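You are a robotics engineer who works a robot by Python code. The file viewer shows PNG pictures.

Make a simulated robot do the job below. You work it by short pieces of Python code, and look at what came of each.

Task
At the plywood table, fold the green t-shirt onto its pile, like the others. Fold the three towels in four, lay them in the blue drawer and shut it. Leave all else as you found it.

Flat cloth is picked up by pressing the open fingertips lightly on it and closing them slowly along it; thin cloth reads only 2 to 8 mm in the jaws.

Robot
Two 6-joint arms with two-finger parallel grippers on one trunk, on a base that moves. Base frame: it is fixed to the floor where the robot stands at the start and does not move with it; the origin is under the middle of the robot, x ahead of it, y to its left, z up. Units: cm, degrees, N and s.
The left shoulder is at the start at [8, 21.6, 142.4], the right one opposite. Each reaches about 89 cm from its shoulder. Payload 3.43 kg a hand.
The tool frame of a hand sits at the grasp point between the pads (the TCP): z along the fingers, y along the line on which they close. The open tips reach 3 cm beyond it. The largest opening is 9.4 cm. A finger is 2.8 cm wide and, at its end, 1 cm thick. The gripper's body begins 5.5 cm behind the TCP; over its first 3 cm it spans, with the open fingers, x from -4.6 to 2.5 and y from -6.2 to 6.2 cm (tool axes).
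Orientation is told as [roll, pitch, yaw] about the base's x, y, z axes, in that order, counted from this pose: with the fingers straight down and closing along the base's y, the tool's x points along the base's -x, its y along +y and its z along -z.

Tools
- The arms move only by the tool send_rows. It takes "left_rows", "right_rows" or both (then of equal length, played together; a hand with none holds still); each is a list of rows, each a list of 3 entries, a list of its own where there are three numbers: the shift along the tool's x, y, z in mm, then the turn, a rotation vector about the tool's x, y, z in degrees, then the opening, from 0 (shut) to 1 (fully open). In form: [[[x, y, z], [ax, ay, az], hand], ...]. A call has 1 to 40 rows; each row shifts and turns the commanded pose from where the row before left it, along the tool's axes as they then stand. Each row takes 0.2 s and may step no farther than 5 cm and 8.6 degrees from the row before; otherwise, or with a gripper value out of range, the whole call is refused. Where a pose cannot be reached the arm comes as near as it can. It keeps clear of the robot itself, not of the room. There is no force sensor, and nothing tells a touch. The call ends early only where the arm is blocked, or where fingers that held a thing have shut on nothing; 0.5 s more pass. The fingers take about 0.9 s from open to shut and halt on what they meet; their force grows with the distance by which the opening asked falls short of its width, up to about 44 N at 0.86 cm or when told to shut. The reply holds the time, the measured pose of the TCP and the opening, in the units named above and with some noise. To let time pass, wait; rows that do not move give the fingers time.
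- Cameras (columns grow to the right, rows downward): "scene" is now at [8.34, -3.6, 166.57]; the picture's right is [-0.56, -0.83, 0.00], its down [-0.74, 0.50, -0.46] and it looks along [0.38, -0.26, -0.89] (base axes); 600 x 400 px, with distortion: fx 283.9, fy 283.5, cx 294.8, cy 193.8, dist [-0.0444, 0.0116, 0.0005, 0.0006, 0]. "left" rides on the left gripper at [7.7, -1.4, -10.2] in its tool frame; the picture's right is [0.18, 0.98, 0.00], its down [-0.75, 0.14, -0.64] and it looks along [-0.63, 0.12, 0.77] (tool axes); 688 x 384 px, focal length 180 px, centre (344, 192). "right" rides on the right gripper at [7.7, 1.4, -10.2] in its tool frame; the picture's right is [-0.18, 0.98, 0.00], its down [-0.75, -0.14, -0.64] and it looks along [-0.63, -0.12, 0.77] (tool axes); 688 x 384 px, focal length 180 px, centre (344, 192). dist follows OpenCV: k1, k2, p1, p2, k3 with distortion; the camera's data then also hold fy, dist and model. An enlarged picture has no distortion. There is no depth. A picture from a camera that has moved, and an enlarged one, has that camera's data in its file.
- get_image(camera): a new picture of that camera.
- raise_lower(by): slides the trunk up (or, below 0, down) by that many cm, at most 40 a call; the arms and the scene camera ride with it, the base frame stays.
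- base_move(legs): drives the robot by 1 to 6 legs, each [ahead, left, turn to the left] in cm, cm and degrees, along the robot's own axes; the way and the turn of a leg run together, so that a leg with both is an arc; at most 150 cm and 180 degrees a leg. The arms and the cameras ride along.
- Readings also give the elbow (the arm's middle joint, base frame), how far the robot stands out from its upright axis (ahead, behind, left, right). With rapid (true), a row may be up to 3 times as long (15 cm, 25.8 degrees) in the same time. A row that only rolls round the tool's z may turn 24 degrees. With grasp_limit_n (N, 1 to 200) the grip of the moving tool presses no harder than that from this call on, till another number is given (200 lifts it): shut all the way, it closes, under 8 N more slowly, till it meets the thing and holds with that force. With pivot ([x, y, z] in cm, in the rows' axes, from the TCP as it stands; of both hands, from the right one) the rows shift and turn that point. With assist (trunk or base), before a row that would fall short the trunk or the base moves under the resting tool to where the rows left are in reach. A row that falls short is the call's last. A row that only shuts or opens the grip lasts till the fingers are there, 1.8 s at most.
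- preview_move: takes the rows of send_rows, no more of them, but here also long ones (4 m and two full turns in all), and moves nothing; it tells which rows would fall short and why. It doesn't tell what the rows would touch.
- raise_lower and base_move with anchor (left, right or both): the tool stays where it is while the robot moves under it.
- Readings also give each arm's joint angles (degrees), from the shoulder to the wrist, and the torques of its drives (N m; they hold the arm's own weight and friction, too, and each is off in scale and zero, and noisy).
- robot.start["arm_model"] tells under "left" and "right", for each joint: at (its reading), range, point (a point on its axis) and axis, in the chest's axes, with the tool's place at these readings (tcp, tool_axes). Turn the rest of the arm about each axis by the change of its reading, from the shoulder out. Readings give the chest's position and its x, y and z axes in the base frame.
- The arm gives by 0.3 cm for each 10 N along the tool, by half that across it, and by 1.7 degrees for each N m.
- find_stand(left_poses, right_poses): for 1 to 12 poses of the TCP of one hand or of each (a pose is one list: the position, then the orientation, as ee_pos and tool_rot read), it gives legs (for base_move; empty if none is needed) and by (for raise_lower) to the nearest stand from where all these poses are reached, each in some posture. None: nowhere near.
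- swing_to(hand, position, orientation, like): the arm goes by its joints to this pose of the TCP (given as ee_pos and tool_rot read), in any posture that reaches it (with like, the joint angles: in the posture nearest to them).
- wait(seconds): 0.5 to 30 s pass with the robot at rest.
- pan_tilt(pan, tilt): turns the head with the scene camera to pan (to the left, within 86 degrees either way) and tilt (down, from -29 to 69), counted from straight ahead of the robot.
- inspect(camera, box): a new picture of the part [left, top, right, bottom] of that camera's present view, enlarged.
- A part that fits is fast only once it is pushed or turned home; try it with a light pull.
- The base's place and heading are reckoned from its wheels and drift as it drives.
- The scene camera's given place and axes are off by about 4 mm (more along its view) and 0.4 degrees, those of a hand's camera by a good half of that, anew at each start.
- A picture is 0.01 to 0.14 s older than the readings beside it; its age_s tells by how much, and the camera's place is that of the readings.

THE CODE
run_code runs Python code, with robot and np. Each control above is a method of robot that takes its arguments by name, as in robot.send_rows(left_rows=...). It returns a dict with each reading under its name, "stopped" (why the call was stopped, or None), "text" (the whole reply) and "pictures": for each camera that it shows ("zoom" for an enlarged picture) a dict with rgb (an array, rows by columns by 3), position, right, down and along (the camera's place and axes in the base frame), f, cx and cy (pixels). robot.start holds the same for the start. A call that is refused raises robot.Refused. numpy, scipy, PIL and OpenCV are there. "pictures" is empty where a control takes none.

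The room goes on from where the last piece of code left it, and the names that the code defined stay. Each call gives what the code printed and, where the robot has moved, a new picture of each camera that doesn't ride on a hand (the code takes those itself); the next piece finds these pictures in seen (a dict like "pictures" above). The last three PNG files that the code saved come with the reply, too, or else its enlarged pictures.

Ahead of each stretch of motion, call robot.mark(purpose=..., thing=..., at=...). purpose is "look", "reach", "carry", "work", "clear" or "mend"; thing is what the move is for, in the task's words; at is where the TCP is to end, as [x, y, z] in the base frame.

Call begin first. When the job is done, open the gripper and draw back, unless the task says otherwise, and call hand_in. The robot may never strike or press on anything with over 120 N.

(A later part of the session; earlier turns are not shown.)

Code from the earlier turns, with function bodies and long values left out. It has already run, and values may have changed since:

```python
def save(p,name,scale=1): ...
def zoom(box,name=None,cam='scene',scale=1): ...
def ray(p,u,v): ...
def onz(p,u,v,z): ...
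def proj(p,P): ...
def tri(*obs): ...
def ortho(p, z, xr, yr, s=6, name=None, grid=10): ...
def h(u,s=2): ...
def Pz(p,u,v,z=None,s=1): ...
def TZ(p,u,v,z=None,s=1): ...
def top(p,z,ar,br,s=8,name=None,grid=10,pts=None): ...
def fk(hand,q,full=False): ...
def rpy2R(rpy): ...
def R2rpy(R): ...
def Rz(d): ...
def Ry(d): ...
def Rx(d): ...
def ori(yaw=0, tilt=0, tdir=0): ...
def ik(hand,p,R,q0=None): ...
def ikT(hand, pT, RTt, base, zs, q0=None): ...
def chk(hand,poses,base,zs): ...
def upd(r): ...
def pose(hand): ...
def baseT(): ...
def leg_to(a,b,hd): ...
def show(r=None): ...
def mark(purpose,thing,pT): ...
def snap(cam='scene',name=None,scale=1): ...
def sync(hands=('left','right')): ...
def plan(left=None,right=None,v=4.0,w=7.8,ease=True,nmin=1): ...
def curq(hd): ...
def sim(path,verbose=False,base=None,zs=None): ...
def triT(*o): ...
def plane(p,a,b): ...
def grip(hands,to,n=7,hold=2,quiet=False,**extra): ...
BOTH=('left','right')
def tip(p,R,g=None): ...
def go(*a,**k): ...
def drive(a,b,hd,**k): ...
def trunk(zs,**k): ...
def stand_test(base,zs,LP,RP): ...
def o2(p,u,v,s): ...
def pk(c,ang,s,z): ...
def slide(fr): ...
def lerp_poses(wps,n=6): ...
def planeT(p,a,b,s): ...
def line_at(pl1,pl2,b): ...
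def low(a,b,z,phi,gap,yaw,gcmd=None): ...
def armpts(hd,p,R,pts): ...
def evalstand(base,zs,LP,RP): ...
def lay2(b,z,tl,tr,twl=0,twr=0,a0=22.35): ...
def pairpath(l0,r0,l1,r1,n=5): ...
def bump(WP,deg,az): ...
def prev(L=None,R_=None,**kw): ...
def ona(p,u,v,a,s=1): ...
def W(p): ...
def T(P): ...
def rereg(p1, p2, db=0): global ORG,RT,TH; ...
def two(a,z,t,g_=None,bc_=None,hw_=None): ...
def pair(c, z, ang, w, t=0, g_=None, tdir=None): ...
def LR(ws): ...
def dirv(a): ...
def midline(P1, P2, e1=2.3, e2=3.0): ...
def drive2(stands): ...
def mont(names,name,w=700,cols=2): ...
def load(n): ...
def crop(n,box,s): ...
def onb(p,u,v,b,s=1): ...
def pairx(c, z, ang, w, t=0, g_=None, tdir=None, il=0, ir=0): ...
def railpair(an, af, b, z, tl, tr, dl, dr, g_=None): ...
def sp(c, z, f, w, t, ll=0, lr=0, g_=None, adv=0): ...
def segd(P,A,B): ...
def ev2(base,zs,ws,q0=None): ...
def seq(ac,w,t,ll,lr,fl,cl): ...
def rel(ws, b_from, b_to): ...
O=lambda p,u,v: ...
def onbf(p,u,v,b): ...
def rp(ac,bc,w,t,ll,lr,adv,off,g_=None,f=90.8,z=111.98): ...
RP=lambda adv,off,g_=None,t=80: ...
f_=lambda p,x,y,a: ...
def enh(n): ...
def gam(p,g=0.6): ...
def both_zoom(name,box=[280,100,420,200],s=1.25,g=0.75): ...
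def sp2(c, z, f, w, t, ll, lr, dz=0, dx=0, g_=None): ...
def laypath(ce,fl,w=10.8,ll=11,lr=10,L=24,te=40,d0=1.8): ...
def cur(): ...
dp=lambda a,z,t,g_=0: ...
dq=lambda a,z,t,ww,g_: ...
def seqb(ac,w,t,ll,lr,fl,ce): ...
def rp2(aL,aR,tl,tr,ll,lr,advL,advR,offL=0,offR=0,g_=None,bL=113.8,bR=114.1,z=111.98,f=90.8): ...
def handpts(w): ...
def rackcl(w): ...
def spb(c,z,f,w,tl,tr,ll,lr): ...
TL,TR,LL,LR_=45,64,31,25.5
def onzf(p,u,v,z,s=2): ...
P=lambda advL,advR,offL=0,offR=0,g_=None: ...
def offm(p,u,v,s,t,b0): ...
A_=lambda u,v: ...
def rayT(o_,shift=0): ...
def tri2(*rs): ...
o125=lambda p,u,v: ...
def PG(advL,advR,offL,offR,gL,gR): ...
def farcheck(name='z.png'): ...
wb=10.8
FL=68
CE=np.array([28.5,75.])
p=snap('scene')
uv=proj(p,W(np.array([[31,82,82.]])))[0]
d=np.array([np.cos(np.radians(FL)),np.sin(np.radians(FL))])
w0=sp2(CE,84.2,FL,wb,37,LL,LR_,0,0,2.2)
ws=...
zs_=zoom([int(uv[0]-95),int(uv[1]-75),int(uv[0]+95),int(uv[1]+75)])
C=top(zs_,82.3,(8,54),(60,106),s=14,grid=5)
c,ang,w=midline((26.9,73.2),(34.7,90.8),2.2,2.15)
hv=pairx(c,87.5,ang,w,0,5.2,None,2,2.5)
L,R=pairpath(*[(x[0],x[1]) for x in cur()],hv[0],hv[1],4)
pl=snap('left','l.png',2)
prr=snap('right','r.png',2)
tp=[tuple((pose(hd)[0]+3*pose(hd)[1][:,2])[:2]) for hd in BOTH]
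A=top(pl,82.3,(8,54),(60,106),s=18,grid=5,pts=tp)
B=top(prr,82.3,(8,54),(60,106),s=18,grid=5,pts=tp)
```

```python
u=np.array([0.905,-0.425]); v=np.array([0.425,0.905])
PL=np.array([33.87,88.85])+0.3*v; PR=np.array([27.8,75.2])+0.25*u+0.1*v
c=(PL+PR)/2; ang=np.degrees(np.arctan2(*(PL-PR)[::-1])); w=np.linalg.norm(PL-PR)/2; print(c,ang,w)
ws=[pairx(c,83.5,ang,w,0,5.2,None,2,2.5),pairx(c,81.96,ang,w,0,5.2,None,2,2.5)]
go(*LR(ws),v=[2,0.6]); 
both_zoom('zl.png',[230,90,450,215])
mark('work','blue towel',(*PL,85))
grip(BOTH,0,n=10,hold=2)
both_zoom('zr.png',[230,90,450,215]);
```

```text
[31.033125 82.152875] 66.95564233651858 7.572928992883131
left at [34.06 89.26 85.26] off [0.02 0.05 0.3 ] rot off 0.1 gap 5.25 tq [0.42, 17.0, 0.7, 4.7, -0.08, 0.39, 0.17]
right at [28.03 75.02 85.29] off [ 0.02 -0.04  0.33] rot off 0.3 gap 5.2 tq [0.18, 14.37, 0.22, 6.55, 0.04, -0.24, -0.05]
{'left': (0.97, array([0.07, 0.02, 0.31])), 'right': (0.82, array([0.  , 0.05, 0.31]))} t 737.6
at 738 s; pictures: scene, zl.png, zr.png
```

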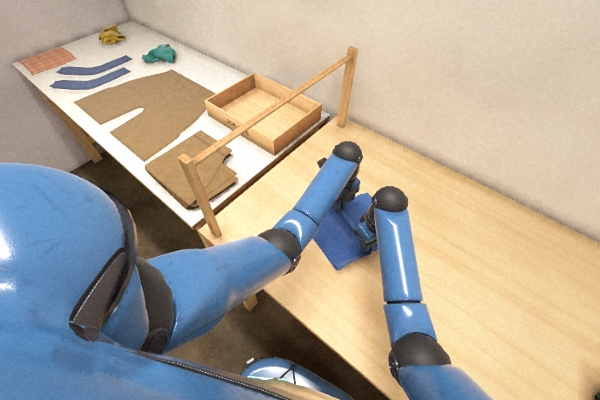

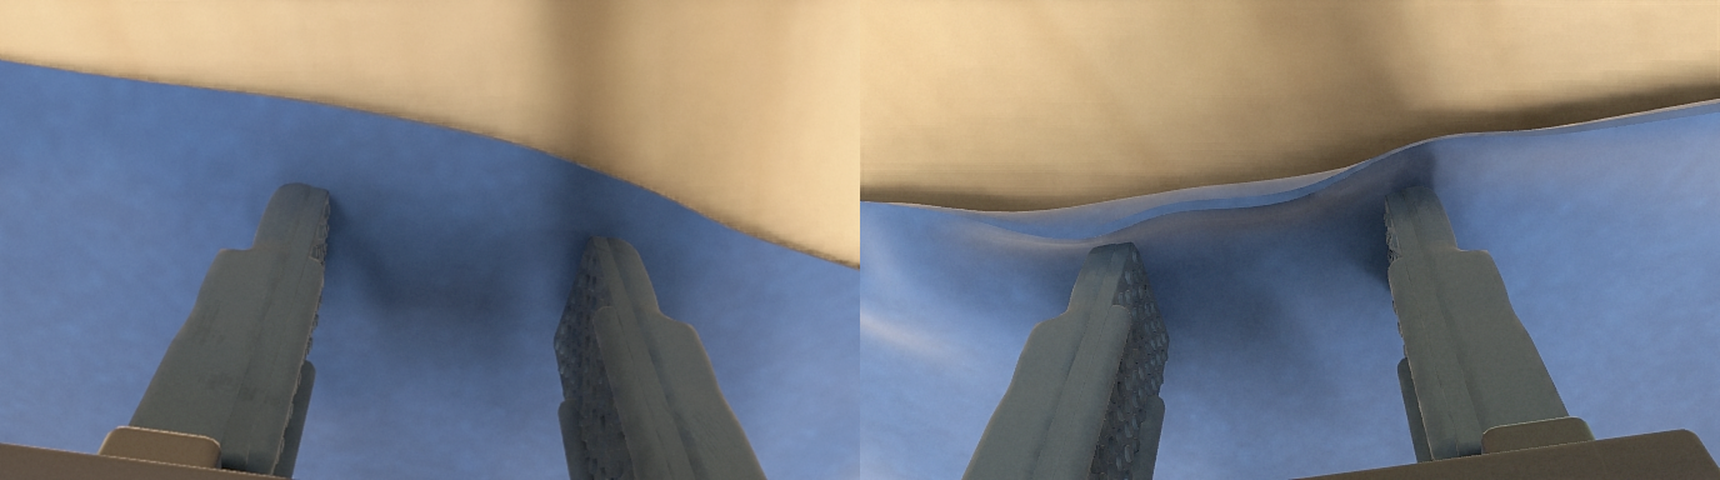

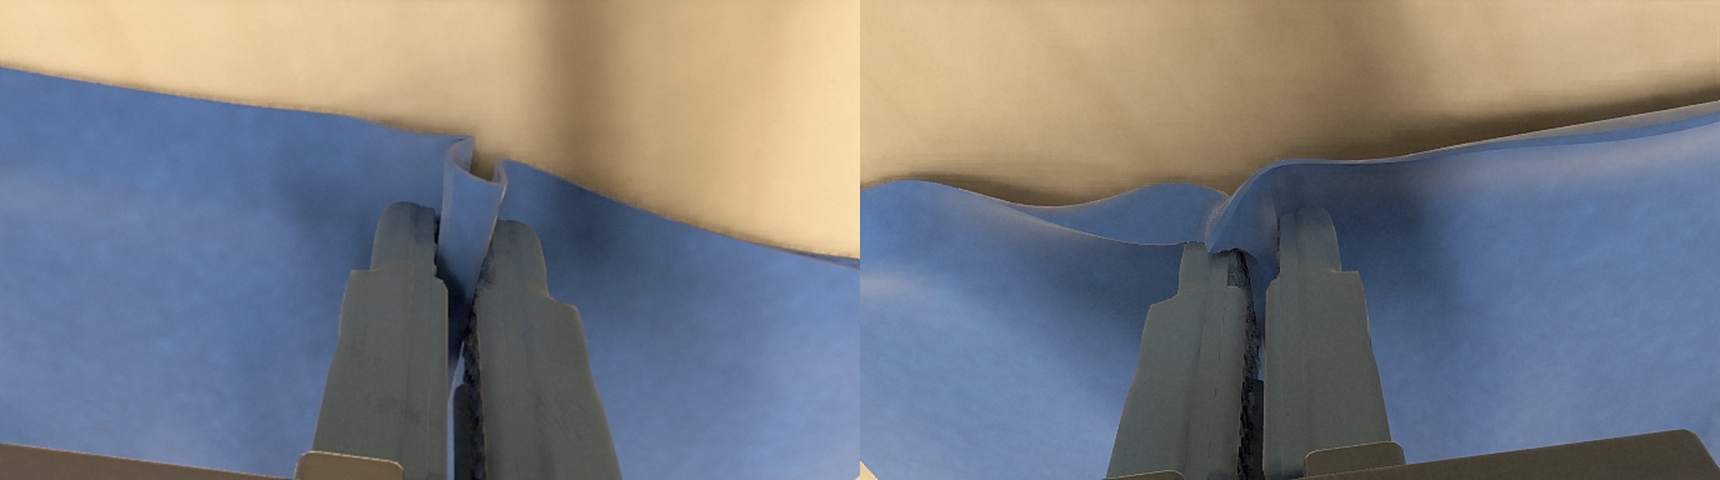

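```python
go(*LR([pairx(c,84.0,ang,w,0,0,None,2,2.5)]),v=0.5)
a1=zoom([310,105,390,170],cam='left'); a2=zoom([298,105,378,170],cam='right'); save(np.hstack([gam(a1,.7),gam(a2,.7)]),'zr.png',1.25)
zA,_=both_zoom('zl.png',[170,50,510,215]);
```

```text
left at [34.09 89.23 86.97] off [ 0.05  0.02 -0.03] rot off 0.3 gap 0.97 tq [1.44, 21.05, 0.62, 6.68, -0.24, 0.09, 0.14]
right at [27.99 75.07 87.02] off [-0.03  0.01  0.02] rot off 0.2 gap 0.35 tq [0.54, 18.0, 0.23, 8.92, -0.08, -0.31, -0.05]
at 739 s; pictures: scene, zr.png, zl.png
```

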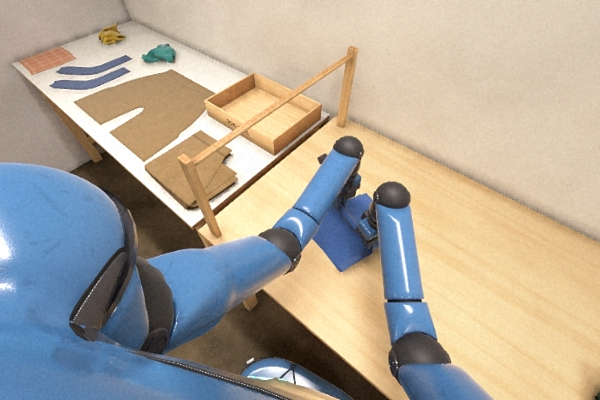

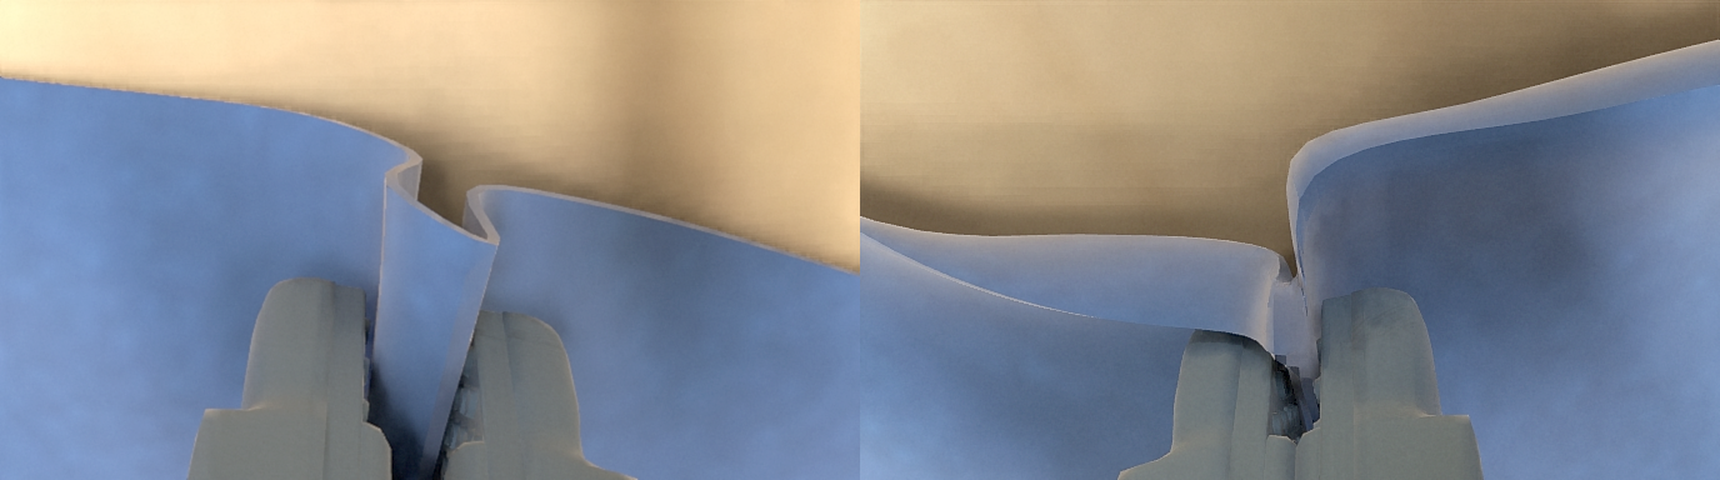

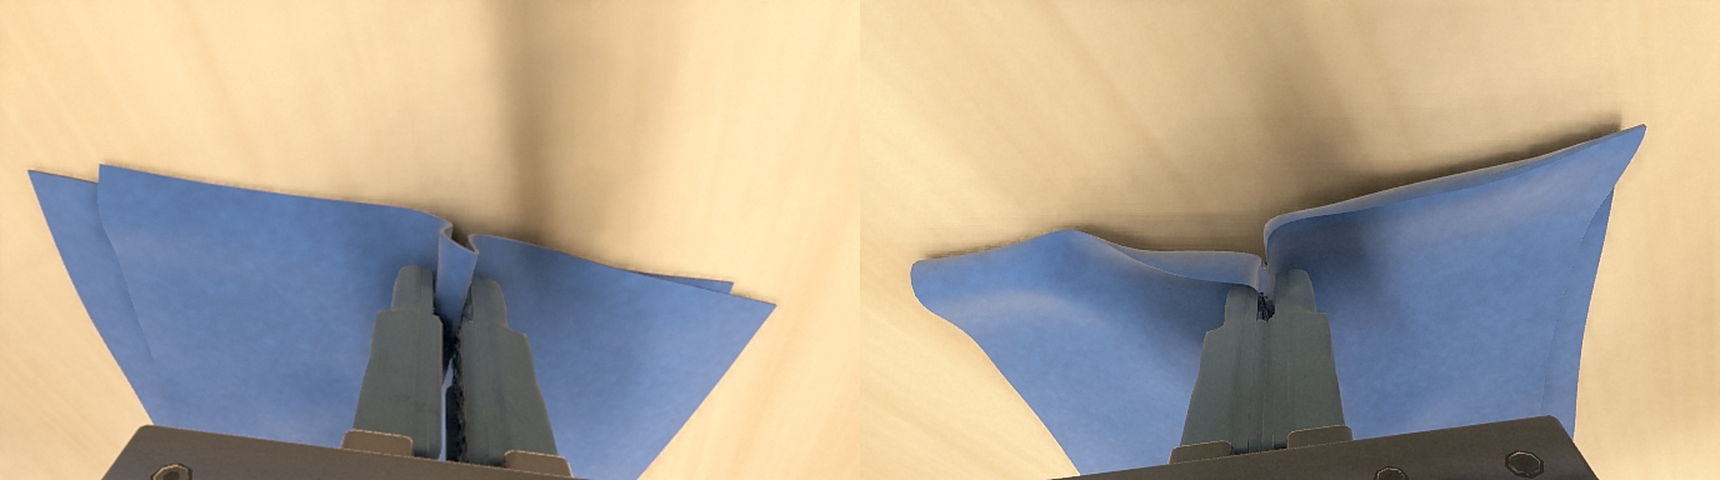

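```python
mark('mend','blue towel',(*(PL-0.55*u),85))
lw,rw=pairx(c,81.96,ang,w,0,0,None,2,2.5)
go([lw],[(rw[0]+[0,0,0.5],rw[1],0)],v=0.7)
grip(['left'],5.5,n=8,hold=1)
sh=np.array([*(-0.55*u),0]); up=np.array([0,0,0.9])
go([(lw[0]+up+0.3*sh,lw[1],5.5),(lw[0]+up*0.7+sh,lw[1],5.5),(lw[0]+sh,lw[1],5.5)],None,v=0.5)
a1=zoom([230,90,450,215],cam='left')
grip(['left'],0,n=10,hold=2)
a2=zoom([230,90,450,215],cam='left'); save(np.hstack([gam(a1,.75),gam(a2,.75)]),'zl.png',1.25)
```

```text
left at [34.07 89.22 85.27] off [ 0.03 -0.    0.31] rot off 0.2 gap 0.97 tq [0.82, 17.69, 0.7, 4.64, -0.2, 0.42, 0.16]
right at [27.98 75.11 85.61] off [-0.04  0.05  0.15] rot off 0.2 gap 0.35 tq [0.39, 16.68, 0.23, 8.25, -0.1, -0.39, -0.04]
{'left': (5.42, array([0.09, 0.04, 0.3 ]))} t 743.2
left at [33.58 89.45 85.25] off [ 0.04 -0.    0.29] rot off 0.1 gap 5.45 tq [1.21, 16.8, 0.59, 4.59, -0.06, 0.21, 0.08]
{'left': (0.8, array([0.1 , 0.02, 0.38]))} t 754.0
at 754 s; pictures: scene, zl.png
```

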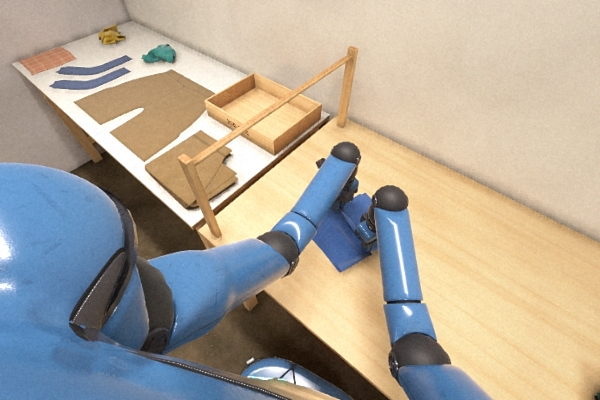

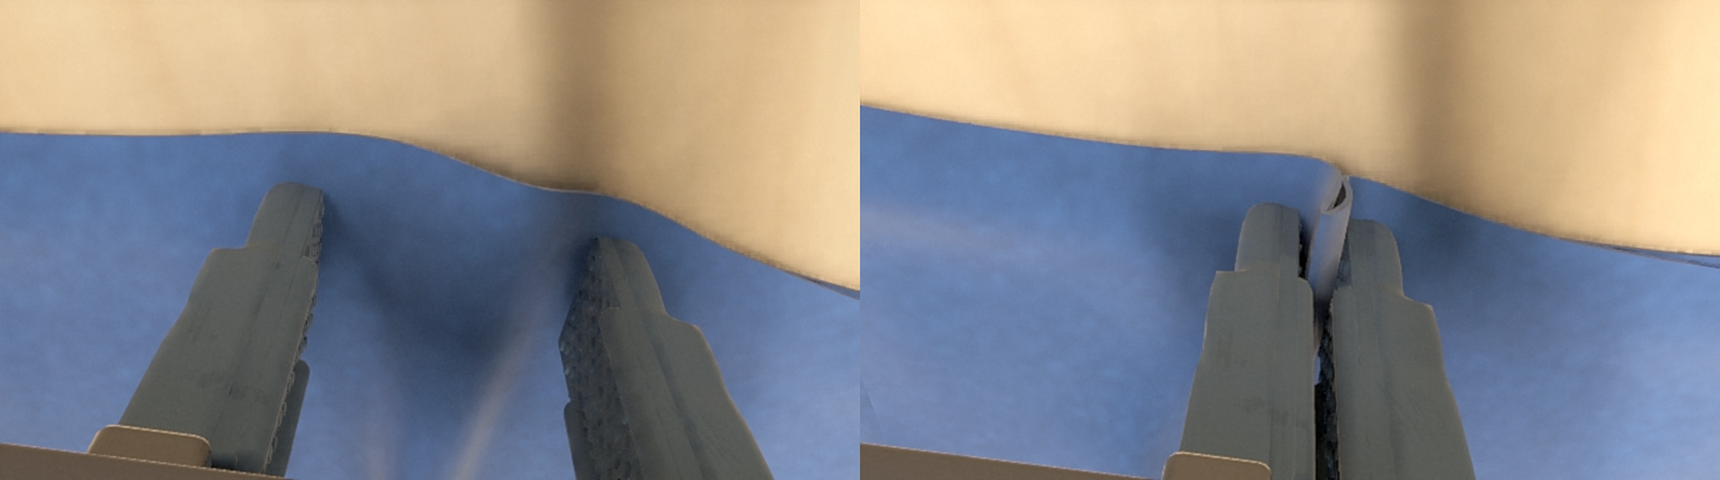

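```python
PL=PL-0.55*u
c=(PL+PR)/2; ang=np.degrees(np.arctan2(*(PL-PR)[::-1])); w=np.linalg.norm(PL-PR)/2
mark('work','blue towel',(*PL,99))
zA=zoom([150,50,540,215],cam='left')
go(*LR([pairx(c,86.0,ang,w,0,0,None,2,2.5)]),v=0.7)
zB,zC=both_zoom('zl.png',[170,50,510,215]);
A=top(zA,82.2,(16,50),(78,102),s=24,grid=2); B=top(zB,82.2,(16,50),(78,102),s=24,grid=2)
save(np.hstack([gam({'rgb':A},.8),gam({'rgb':B},.8)]),'m.png')
```

```text
left at [33.63 89.48 88.92] off [ 0.09  0.02 -0.08] rot off 0.1 gap 0.38 tq [1.02, 20.57, 0.57, 6.21, -0.02, 0.01, 0.13]
right at [28.1  75.11 89.03] off [0.08 0.05 0.03] rot off 0.2 gap 0.35 tq [0.38, 17.44, 0.23, 9.32, -0.01, -0.13, -0.06]
at 756 s; pictures: scene, zl.png, m.png
```

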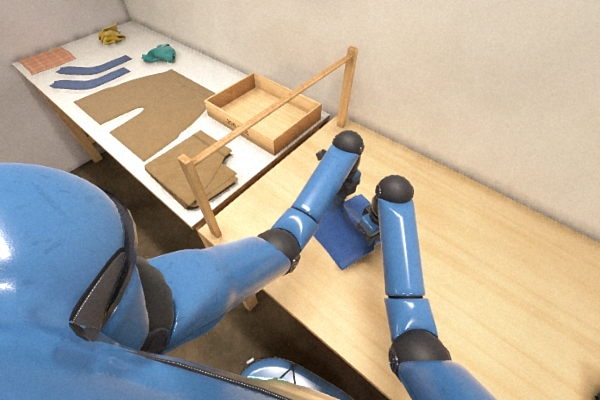

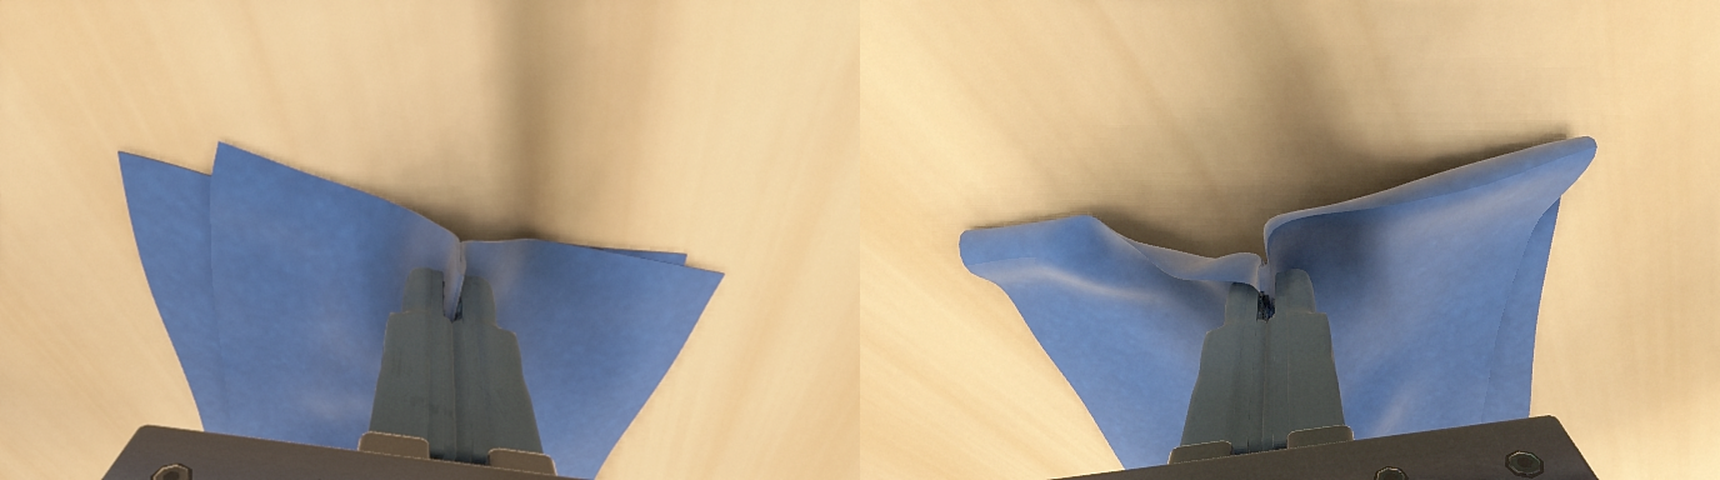

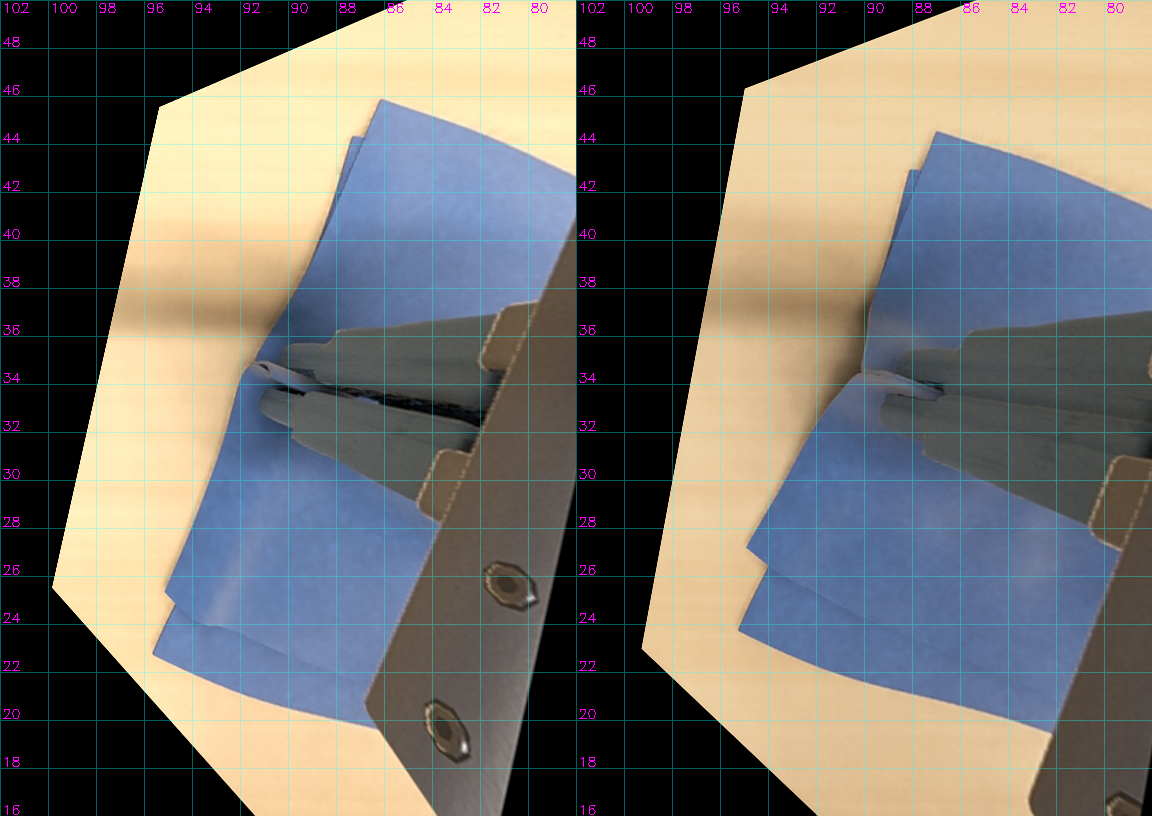

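```python
ws=[pairx(c,90.2,ang,w,4,0,0,2,2.5)]; print(ev2(baseT(),132,ws))
go(*LR(ws),v=0.7)
zA=zB; zB,zC=both_zoom('zl.png',[170,50,510,215]);
A=top(zA,82.2,(16,50),(78,102),s=24,grid=2); B=top(zB,82.2,(16,50),(78,102),s=24,grid=2)
save(np.hstack([gam({'rgb':A},.8),gam({'rgb':B},.8)]),'m.png')
```

```text
(np.float64(0.0), np.float64(6.3), np.float64(15.7), np.float64(3.0), array([[  -4.,   34.,   81.,    2., -111., -117.,  -29.,   29.,   89.,
          -2., -112.,  -29.]]))
left at [33.4  89.51 93.19] off [ 0.08  0.06 -0.  ] rot off 0.3 gap 0.38 tq [1.06, 19.37, 0.63, 6.69, 0.07, 0.15, 0.09]
right at [27.84 75.08 93.24] off [0.03 0.02 0.05] rot off 0.3 gap 0.35 tq [0.49, 17.51, 0.21, 8.54, 0.01, 0.13, -0.09]
at 758 s; pictures: scene, zl.png, m.png
```

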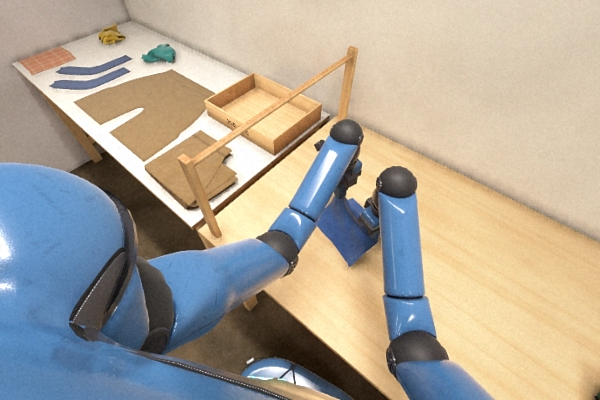

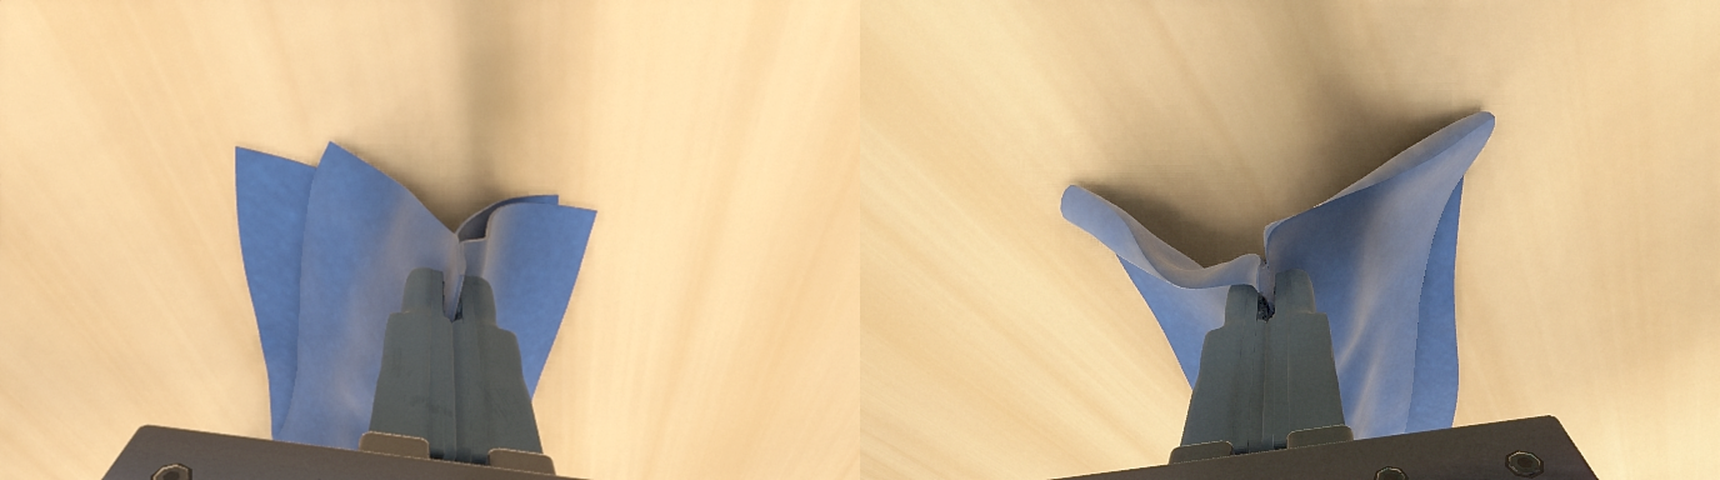

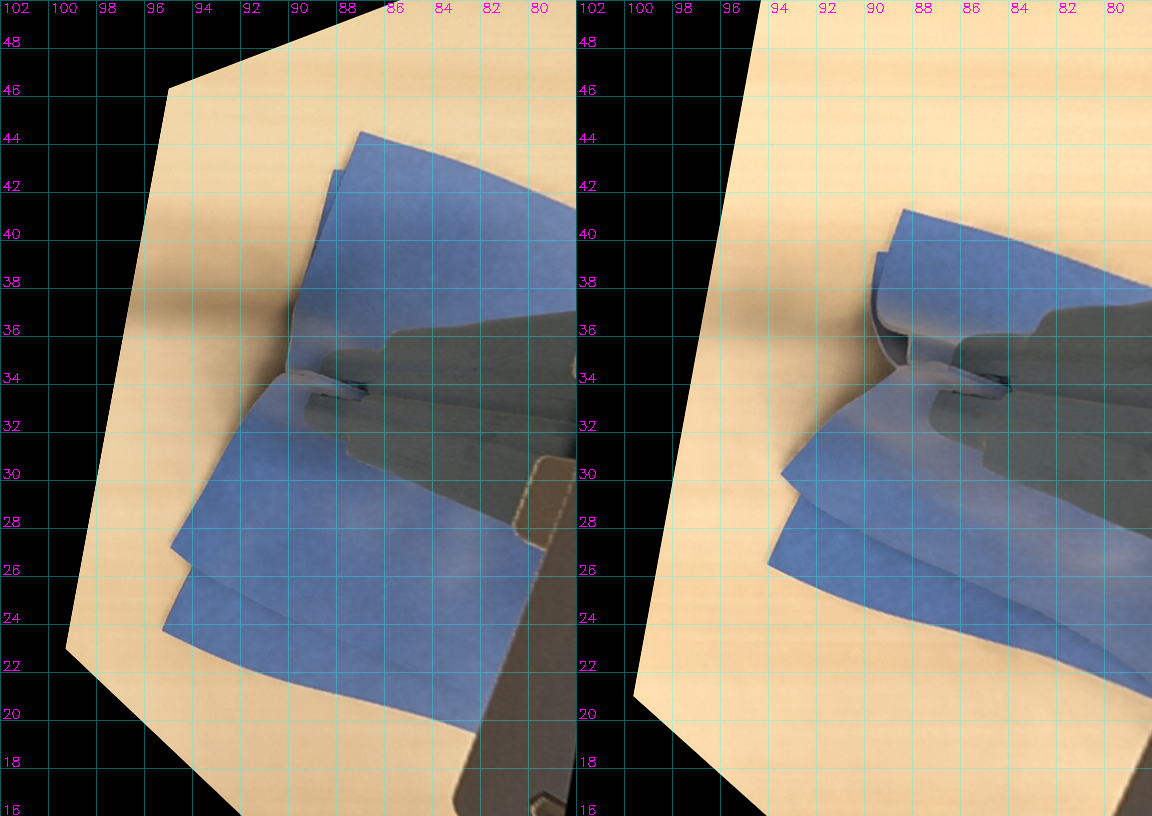

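```python
trunk(140.5)
zB,zC=both_zoom('zl.png',[170,30,510,215]);
p=snap('scene'); uv=proj(p,W(np.array([[30,82,90.]])))[0]; zs_=zoom([int(uv[0]-60),int(uv[1]-50),int(uv[0]+60),int(uv[1]+50)]); save(gam(zs_,.8),'z.png',1.5); show()
```

```text
zs 140.52
left [ 33.36  89.55 101.57] rpy [   3.6   -0.8 -111.1] gap 0.38 q [-4.8, 33.6, 0.0, 80.7, 2.6, -111.4, -116.8] tq [0.99, 20.34, 0.76, 6.7, -0.01, -0.02, 0.18]
right [ 27.87  75.09 101.66] rpy [-3.8 -3.7 68.9] gap 0.35 q [-28.7, 28.7, 0.0, 89.2, -1.7, -112.8, -29.3] tq [0.31, 18.33, 0.22, 9.17, -0.07, -0.02, -0.08]
t 759.7 base [-24.7  61.   11.3] zs 140.52 out [68.0, 37.0, 36.0, 31.0] head [27.9, 52.1]
at 761 s; pictures: scene, zl.png, z.png
```

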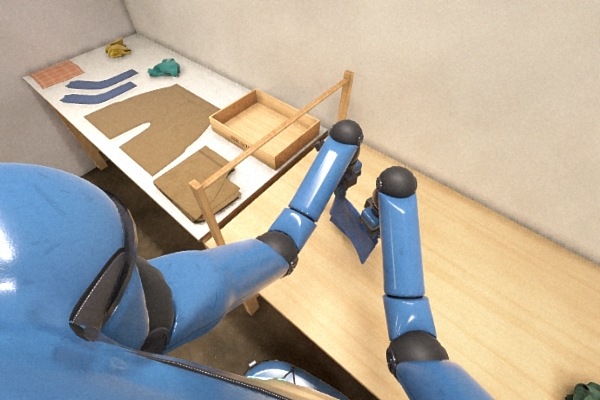

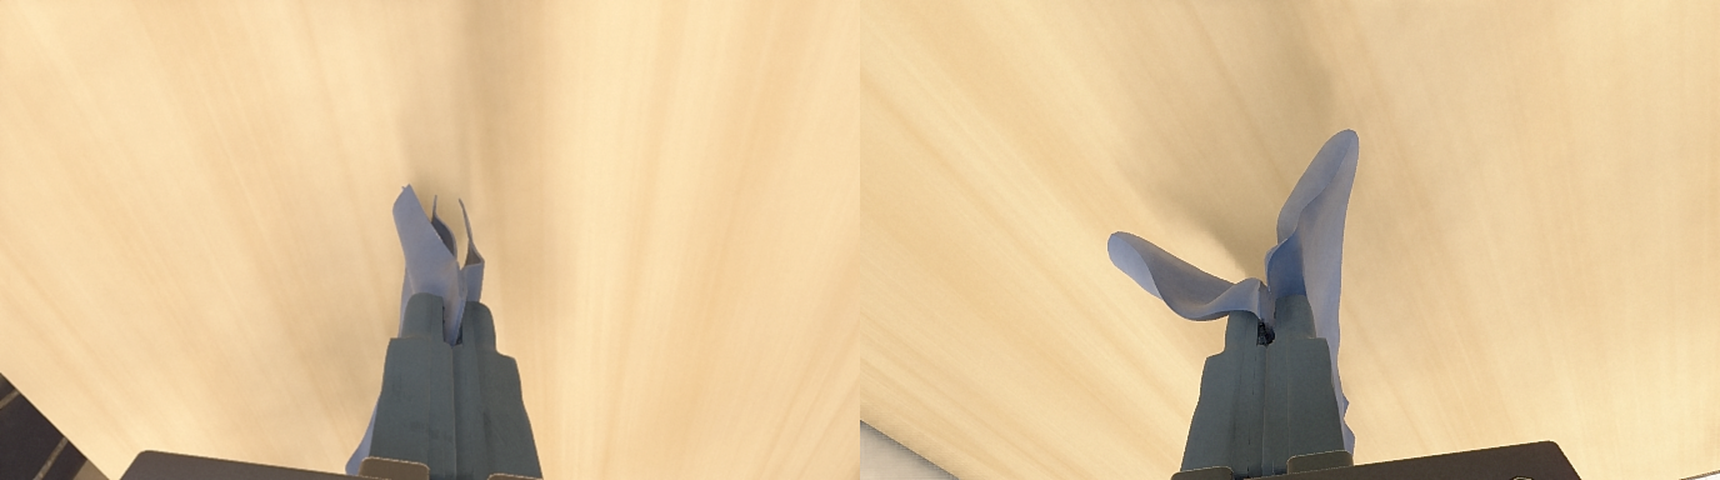

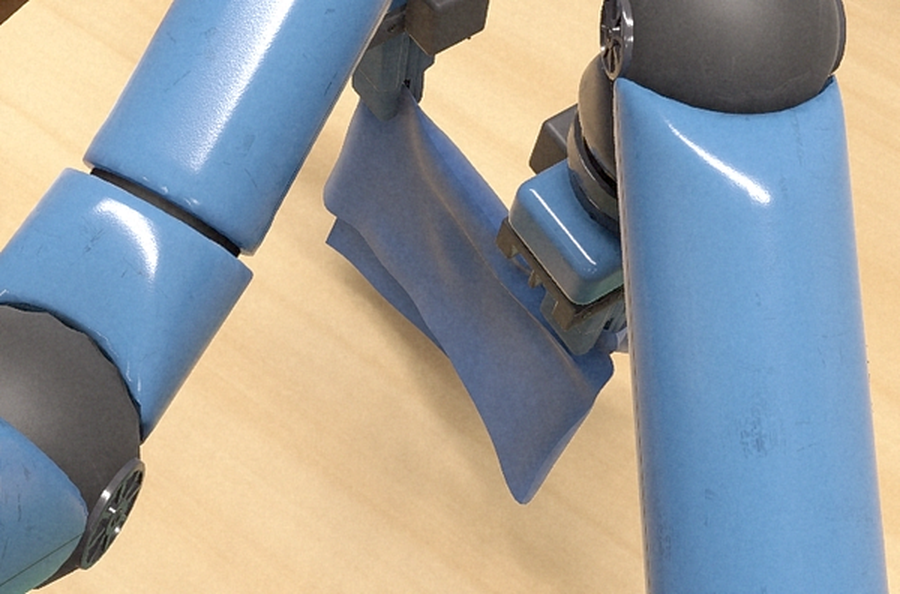

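```python
b=baseT(); hd_=b[2]; cc=b[:2]+33.2*np.array([np.cos(np.radians(hd_)),np.sin(np.radians(hd_))])
tgt=pairx(cc,97.0,hd_+90,w,23,0,hd_,2,2.5)
L,R=pairpath(*[(x[0],x[1]) for x in cur()],tgt[0],tgt[1],4)
print(ev2(baseT(),140.5,list(zip(L,R))))
mark('carry','blue towel',(-39,-10,100))
go(L,R,v=2.6,w=5)
upd(robot.pan_tilt(pan=0,tilt=52))
drive2([(-56,35,2),(-72.3,-10.5,0)]); show()
zB,zC=both_zoom('zl.png',[120,0,560,246]);
ps=zoom([200,170,400,340]); save(gam(ps,0.9),'z.png',2)
```

```text
(np.float64(0.1), np.float64(7.4), np.float64(15.4), np.float64(0.0), array([[  -7.,   20.,  102.,    4., -114., -106.,  -31.,   18.,  105.,
          -6., -115.,  -37.],
       [ -12.,    7.,  119.,    3., -113.,  -93.,  -33.,    7.,  119.,
          -9., -115.,  -45.],
       [ -21.,   -7.,  133.,   -3., -108.,  -78.,  -36.,   -5.,  131.,
         -11., -110.,  -51.],
       [ -40.,  -19.,  141.,  -13., -102.,  -55.,  -39.,  -19.,  141.,
         -13., -102.,  -55.]]))
left at [ 5.3  74.7  99.74] off [ 0.07 -0.12 -0.02] rot off 0.3 gap 0.38 tq [0.44, 3.96, 0.51, 6.66, -0.32, 0.3, 0.23]
right at [ 8.28 59.68 99.8 ] off [ 0.03 -0.05  0.04] rot off 0.5 gap 0.35 tq [0.6, 2.47, 0.22, 9.46, -0.17, 0.48, -0.13]
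base [-72.   -9.   -1.1]
left [-40.16  -2.21  99.81] rpy [ 23.3  -1.6 -91.3] gap 0.38 q [-41.0, -18.4, 0.0, 140.3, -14.1, -102.5, -54.2] tq [0.87, 3.61, 0.54, 6.48, -0.38, 0.41, 0.09]
right [-40.52 -17.51  99.8 ] rpy [-23.   -2.9  89. ] gap 0.35 q [-38.3, -19.8, 0.0, 141.4, -12.1, -101.4, -55.7] tq [0.15, 2.6, 0.25, 8.96, -0.24, 0.65, -0.05]
t 772.2 base [-72.   -9.   -1.1] zs 140.52 out [34.0, 36.0, 38.0, 36.0] head [0.1, 52.1]
at 773 s; pictures: scene, zl.png, z.png
```

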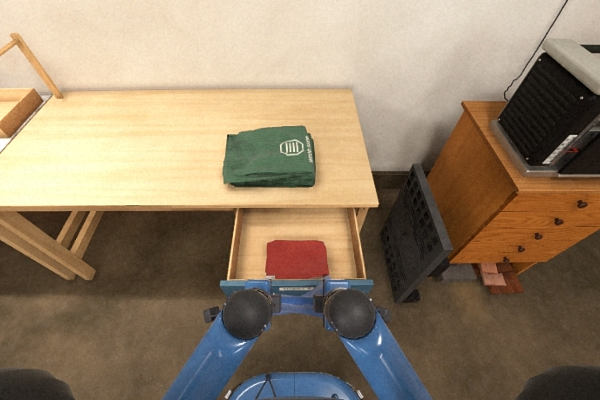

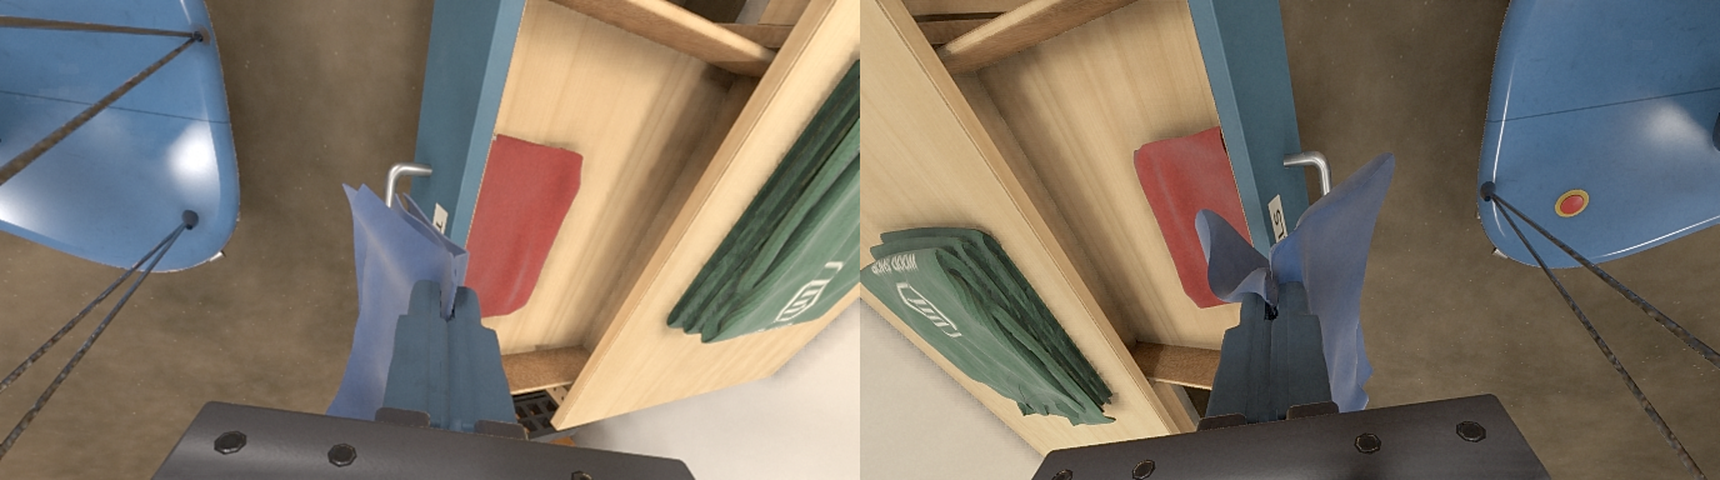

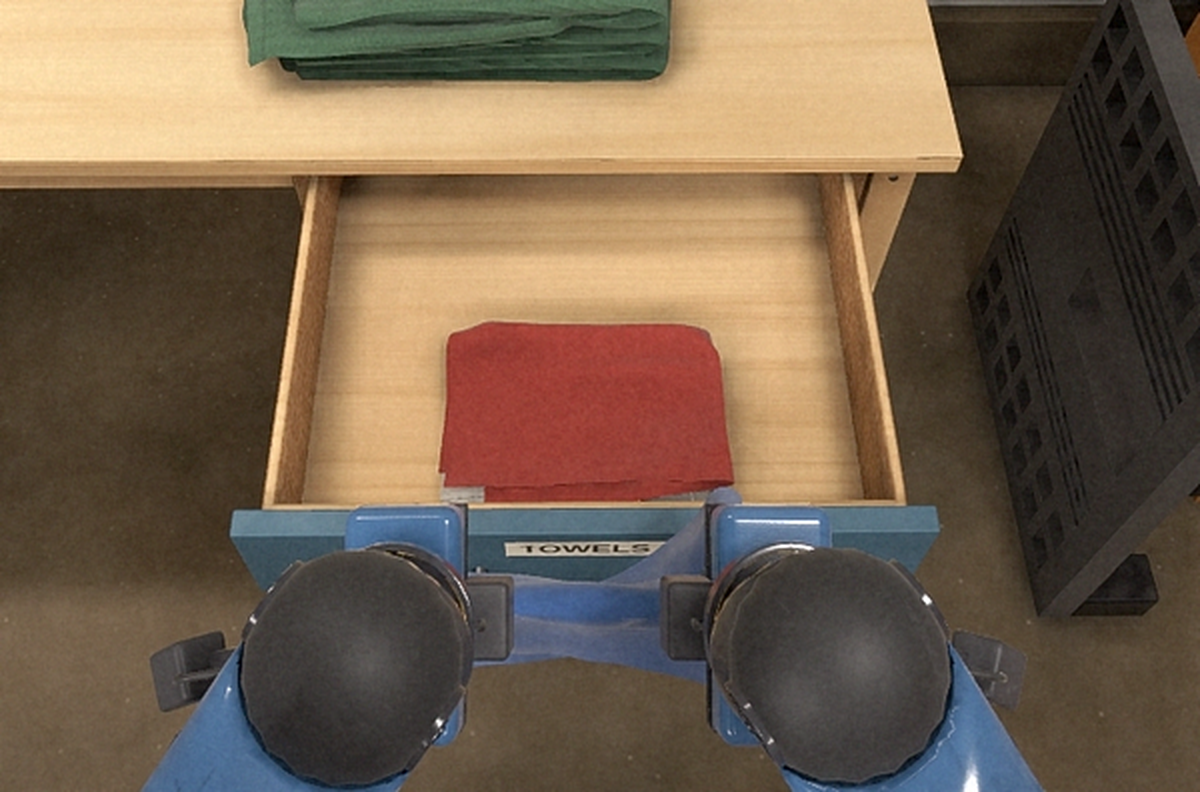

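```python
pl=snap('left'); prr=snap('right')
print('fwd corner',triT(o125(zC,1201-860,212),O(ps,725,488)))
print('red far-left',triT(o125(zB,583,156),O(ps,449,335)),triT(o125(zB,583,156),o125(zC,1204-860,308)))
print('front corners',TZ(ps,233,510,80,2),TZ(ps,937,507,80,2),'table edge',TZ(ps,100,162,82,2),TZ(ps,950,158,82,2))
A=top(pl,71.8,(-40,0),(-34,16),s=13,grid=5); B=top(prr,71.8,(-40,0),(-34,16),s=13,grid=5)
A2=top(pl,79.4,(-40,0),(-34,16),s=13,grid=5); B2=top(prr,79.4,(-40,0),(-34,16),s=13,grid=5)
save(np.vstack([np.hstack([A,B]),np.hstack([A2,B2])]),'m.png',1.2)
```

```text
fwd corner (array([-30.43, -18.76,  88.4 ]), [0.34, 0.34])
red far-left (array([-11.4 ,   0.6 ,  72.78]), [0.15, 0.15]) (array([-10.42,   0.55,  71.43]), [0.32, 0.32])
front corners [-28.3  13.8  80. ] [-29.  -33.8  80. ] table edge [-0.6 27.9 82. ] [ -1.4 -39.6  82. ]
at 773 s; pictures: m.png
```

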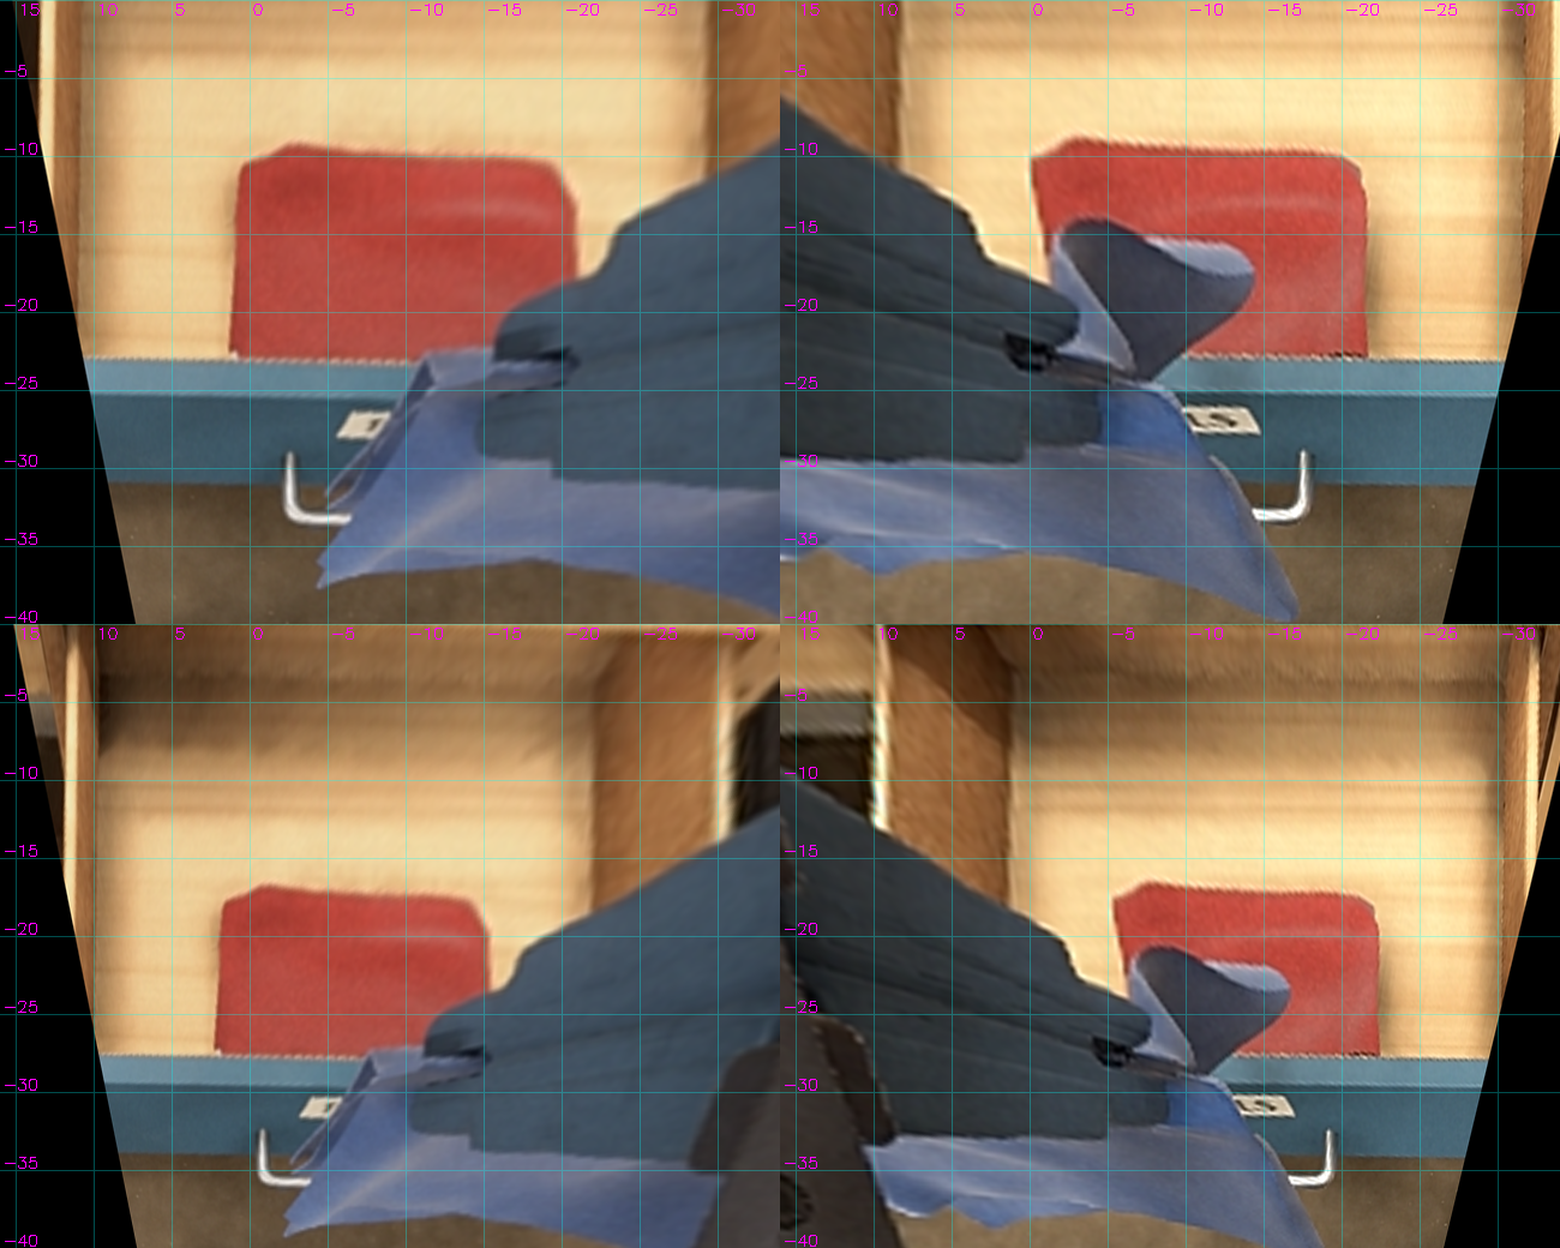

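```python
DB=-10.3
dp=lambda a,z,t,g_=0:pairx((a,DB),z,89.5,w,t,g_,0,2,2.5)
mark('carry','blue towel',(-11.8,-10,76))
trunk(133)
ws=[dp(-40.6,87.5,18),dp(-39.8,85.2,14),dp(-33.5,85,13),dp(-28.4,83.8,12),dp(-23.9,81.2,10)]
print(ev2(baseT(),133,ws+[dp(-11.8,73.2,-4)]))
go(*LR(ws[:3]),v=1.3)
zB,zC=both_zoom('zr.png',[120,0,560,246]);
```

```text
zs 133.0
(np.float64(0.0), np.float64(7.7), np.float64(103.6), np.float64(8.0), array([[ -41.,  -19.,  138.,  -11., -104.,  -52.,  -37.,  -21.,  139.,
          -9., -102.,  -57.],
       [ -37.,  -17.,  133.,   -7., -104.,  -54.,  -33.,  -18.,  134.,
          -5., -103.,  -59.],
       [ -29.,   -8.,  125.,   -5., -105.,  -62.,  -26.,   -9.,  126.,
          -3., -104.,  -66.],
       [ -24.,   -1.,  116.,   -3., -103.,  -66.,  -22.,   -1.,  116.,
          -2., -103.,  -69.],
       [ -21.,    6.,  104.,   -2.,  -99.,  -69.,  -19.,    5.,  104.,
          -1.,  -99.,  -72.],
       [ -14.,   38.,   41.,    3.,  -82.,  -76.,  -13.,   38.,   41.,
           3.,  -82.,  -78.]]))
left at [-34.13  -2.63  87.83] off [-0.02 -0.02 -0.09] rot off 0.3 gap 0.38 tq [1.27, 7.27, 0.57, 6.8, -0.17, 0.26, 0.06]
right at [-34.23 -18.03  87.85] off [ 0.01 -0.02 -0.07] rot off 0.2 gap 0.35 tq [-0.34, 5.65, 0.24, 9.48, -0.17, 0.49, -0.02]
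at 778 s; pictures: scene, zr.png
```

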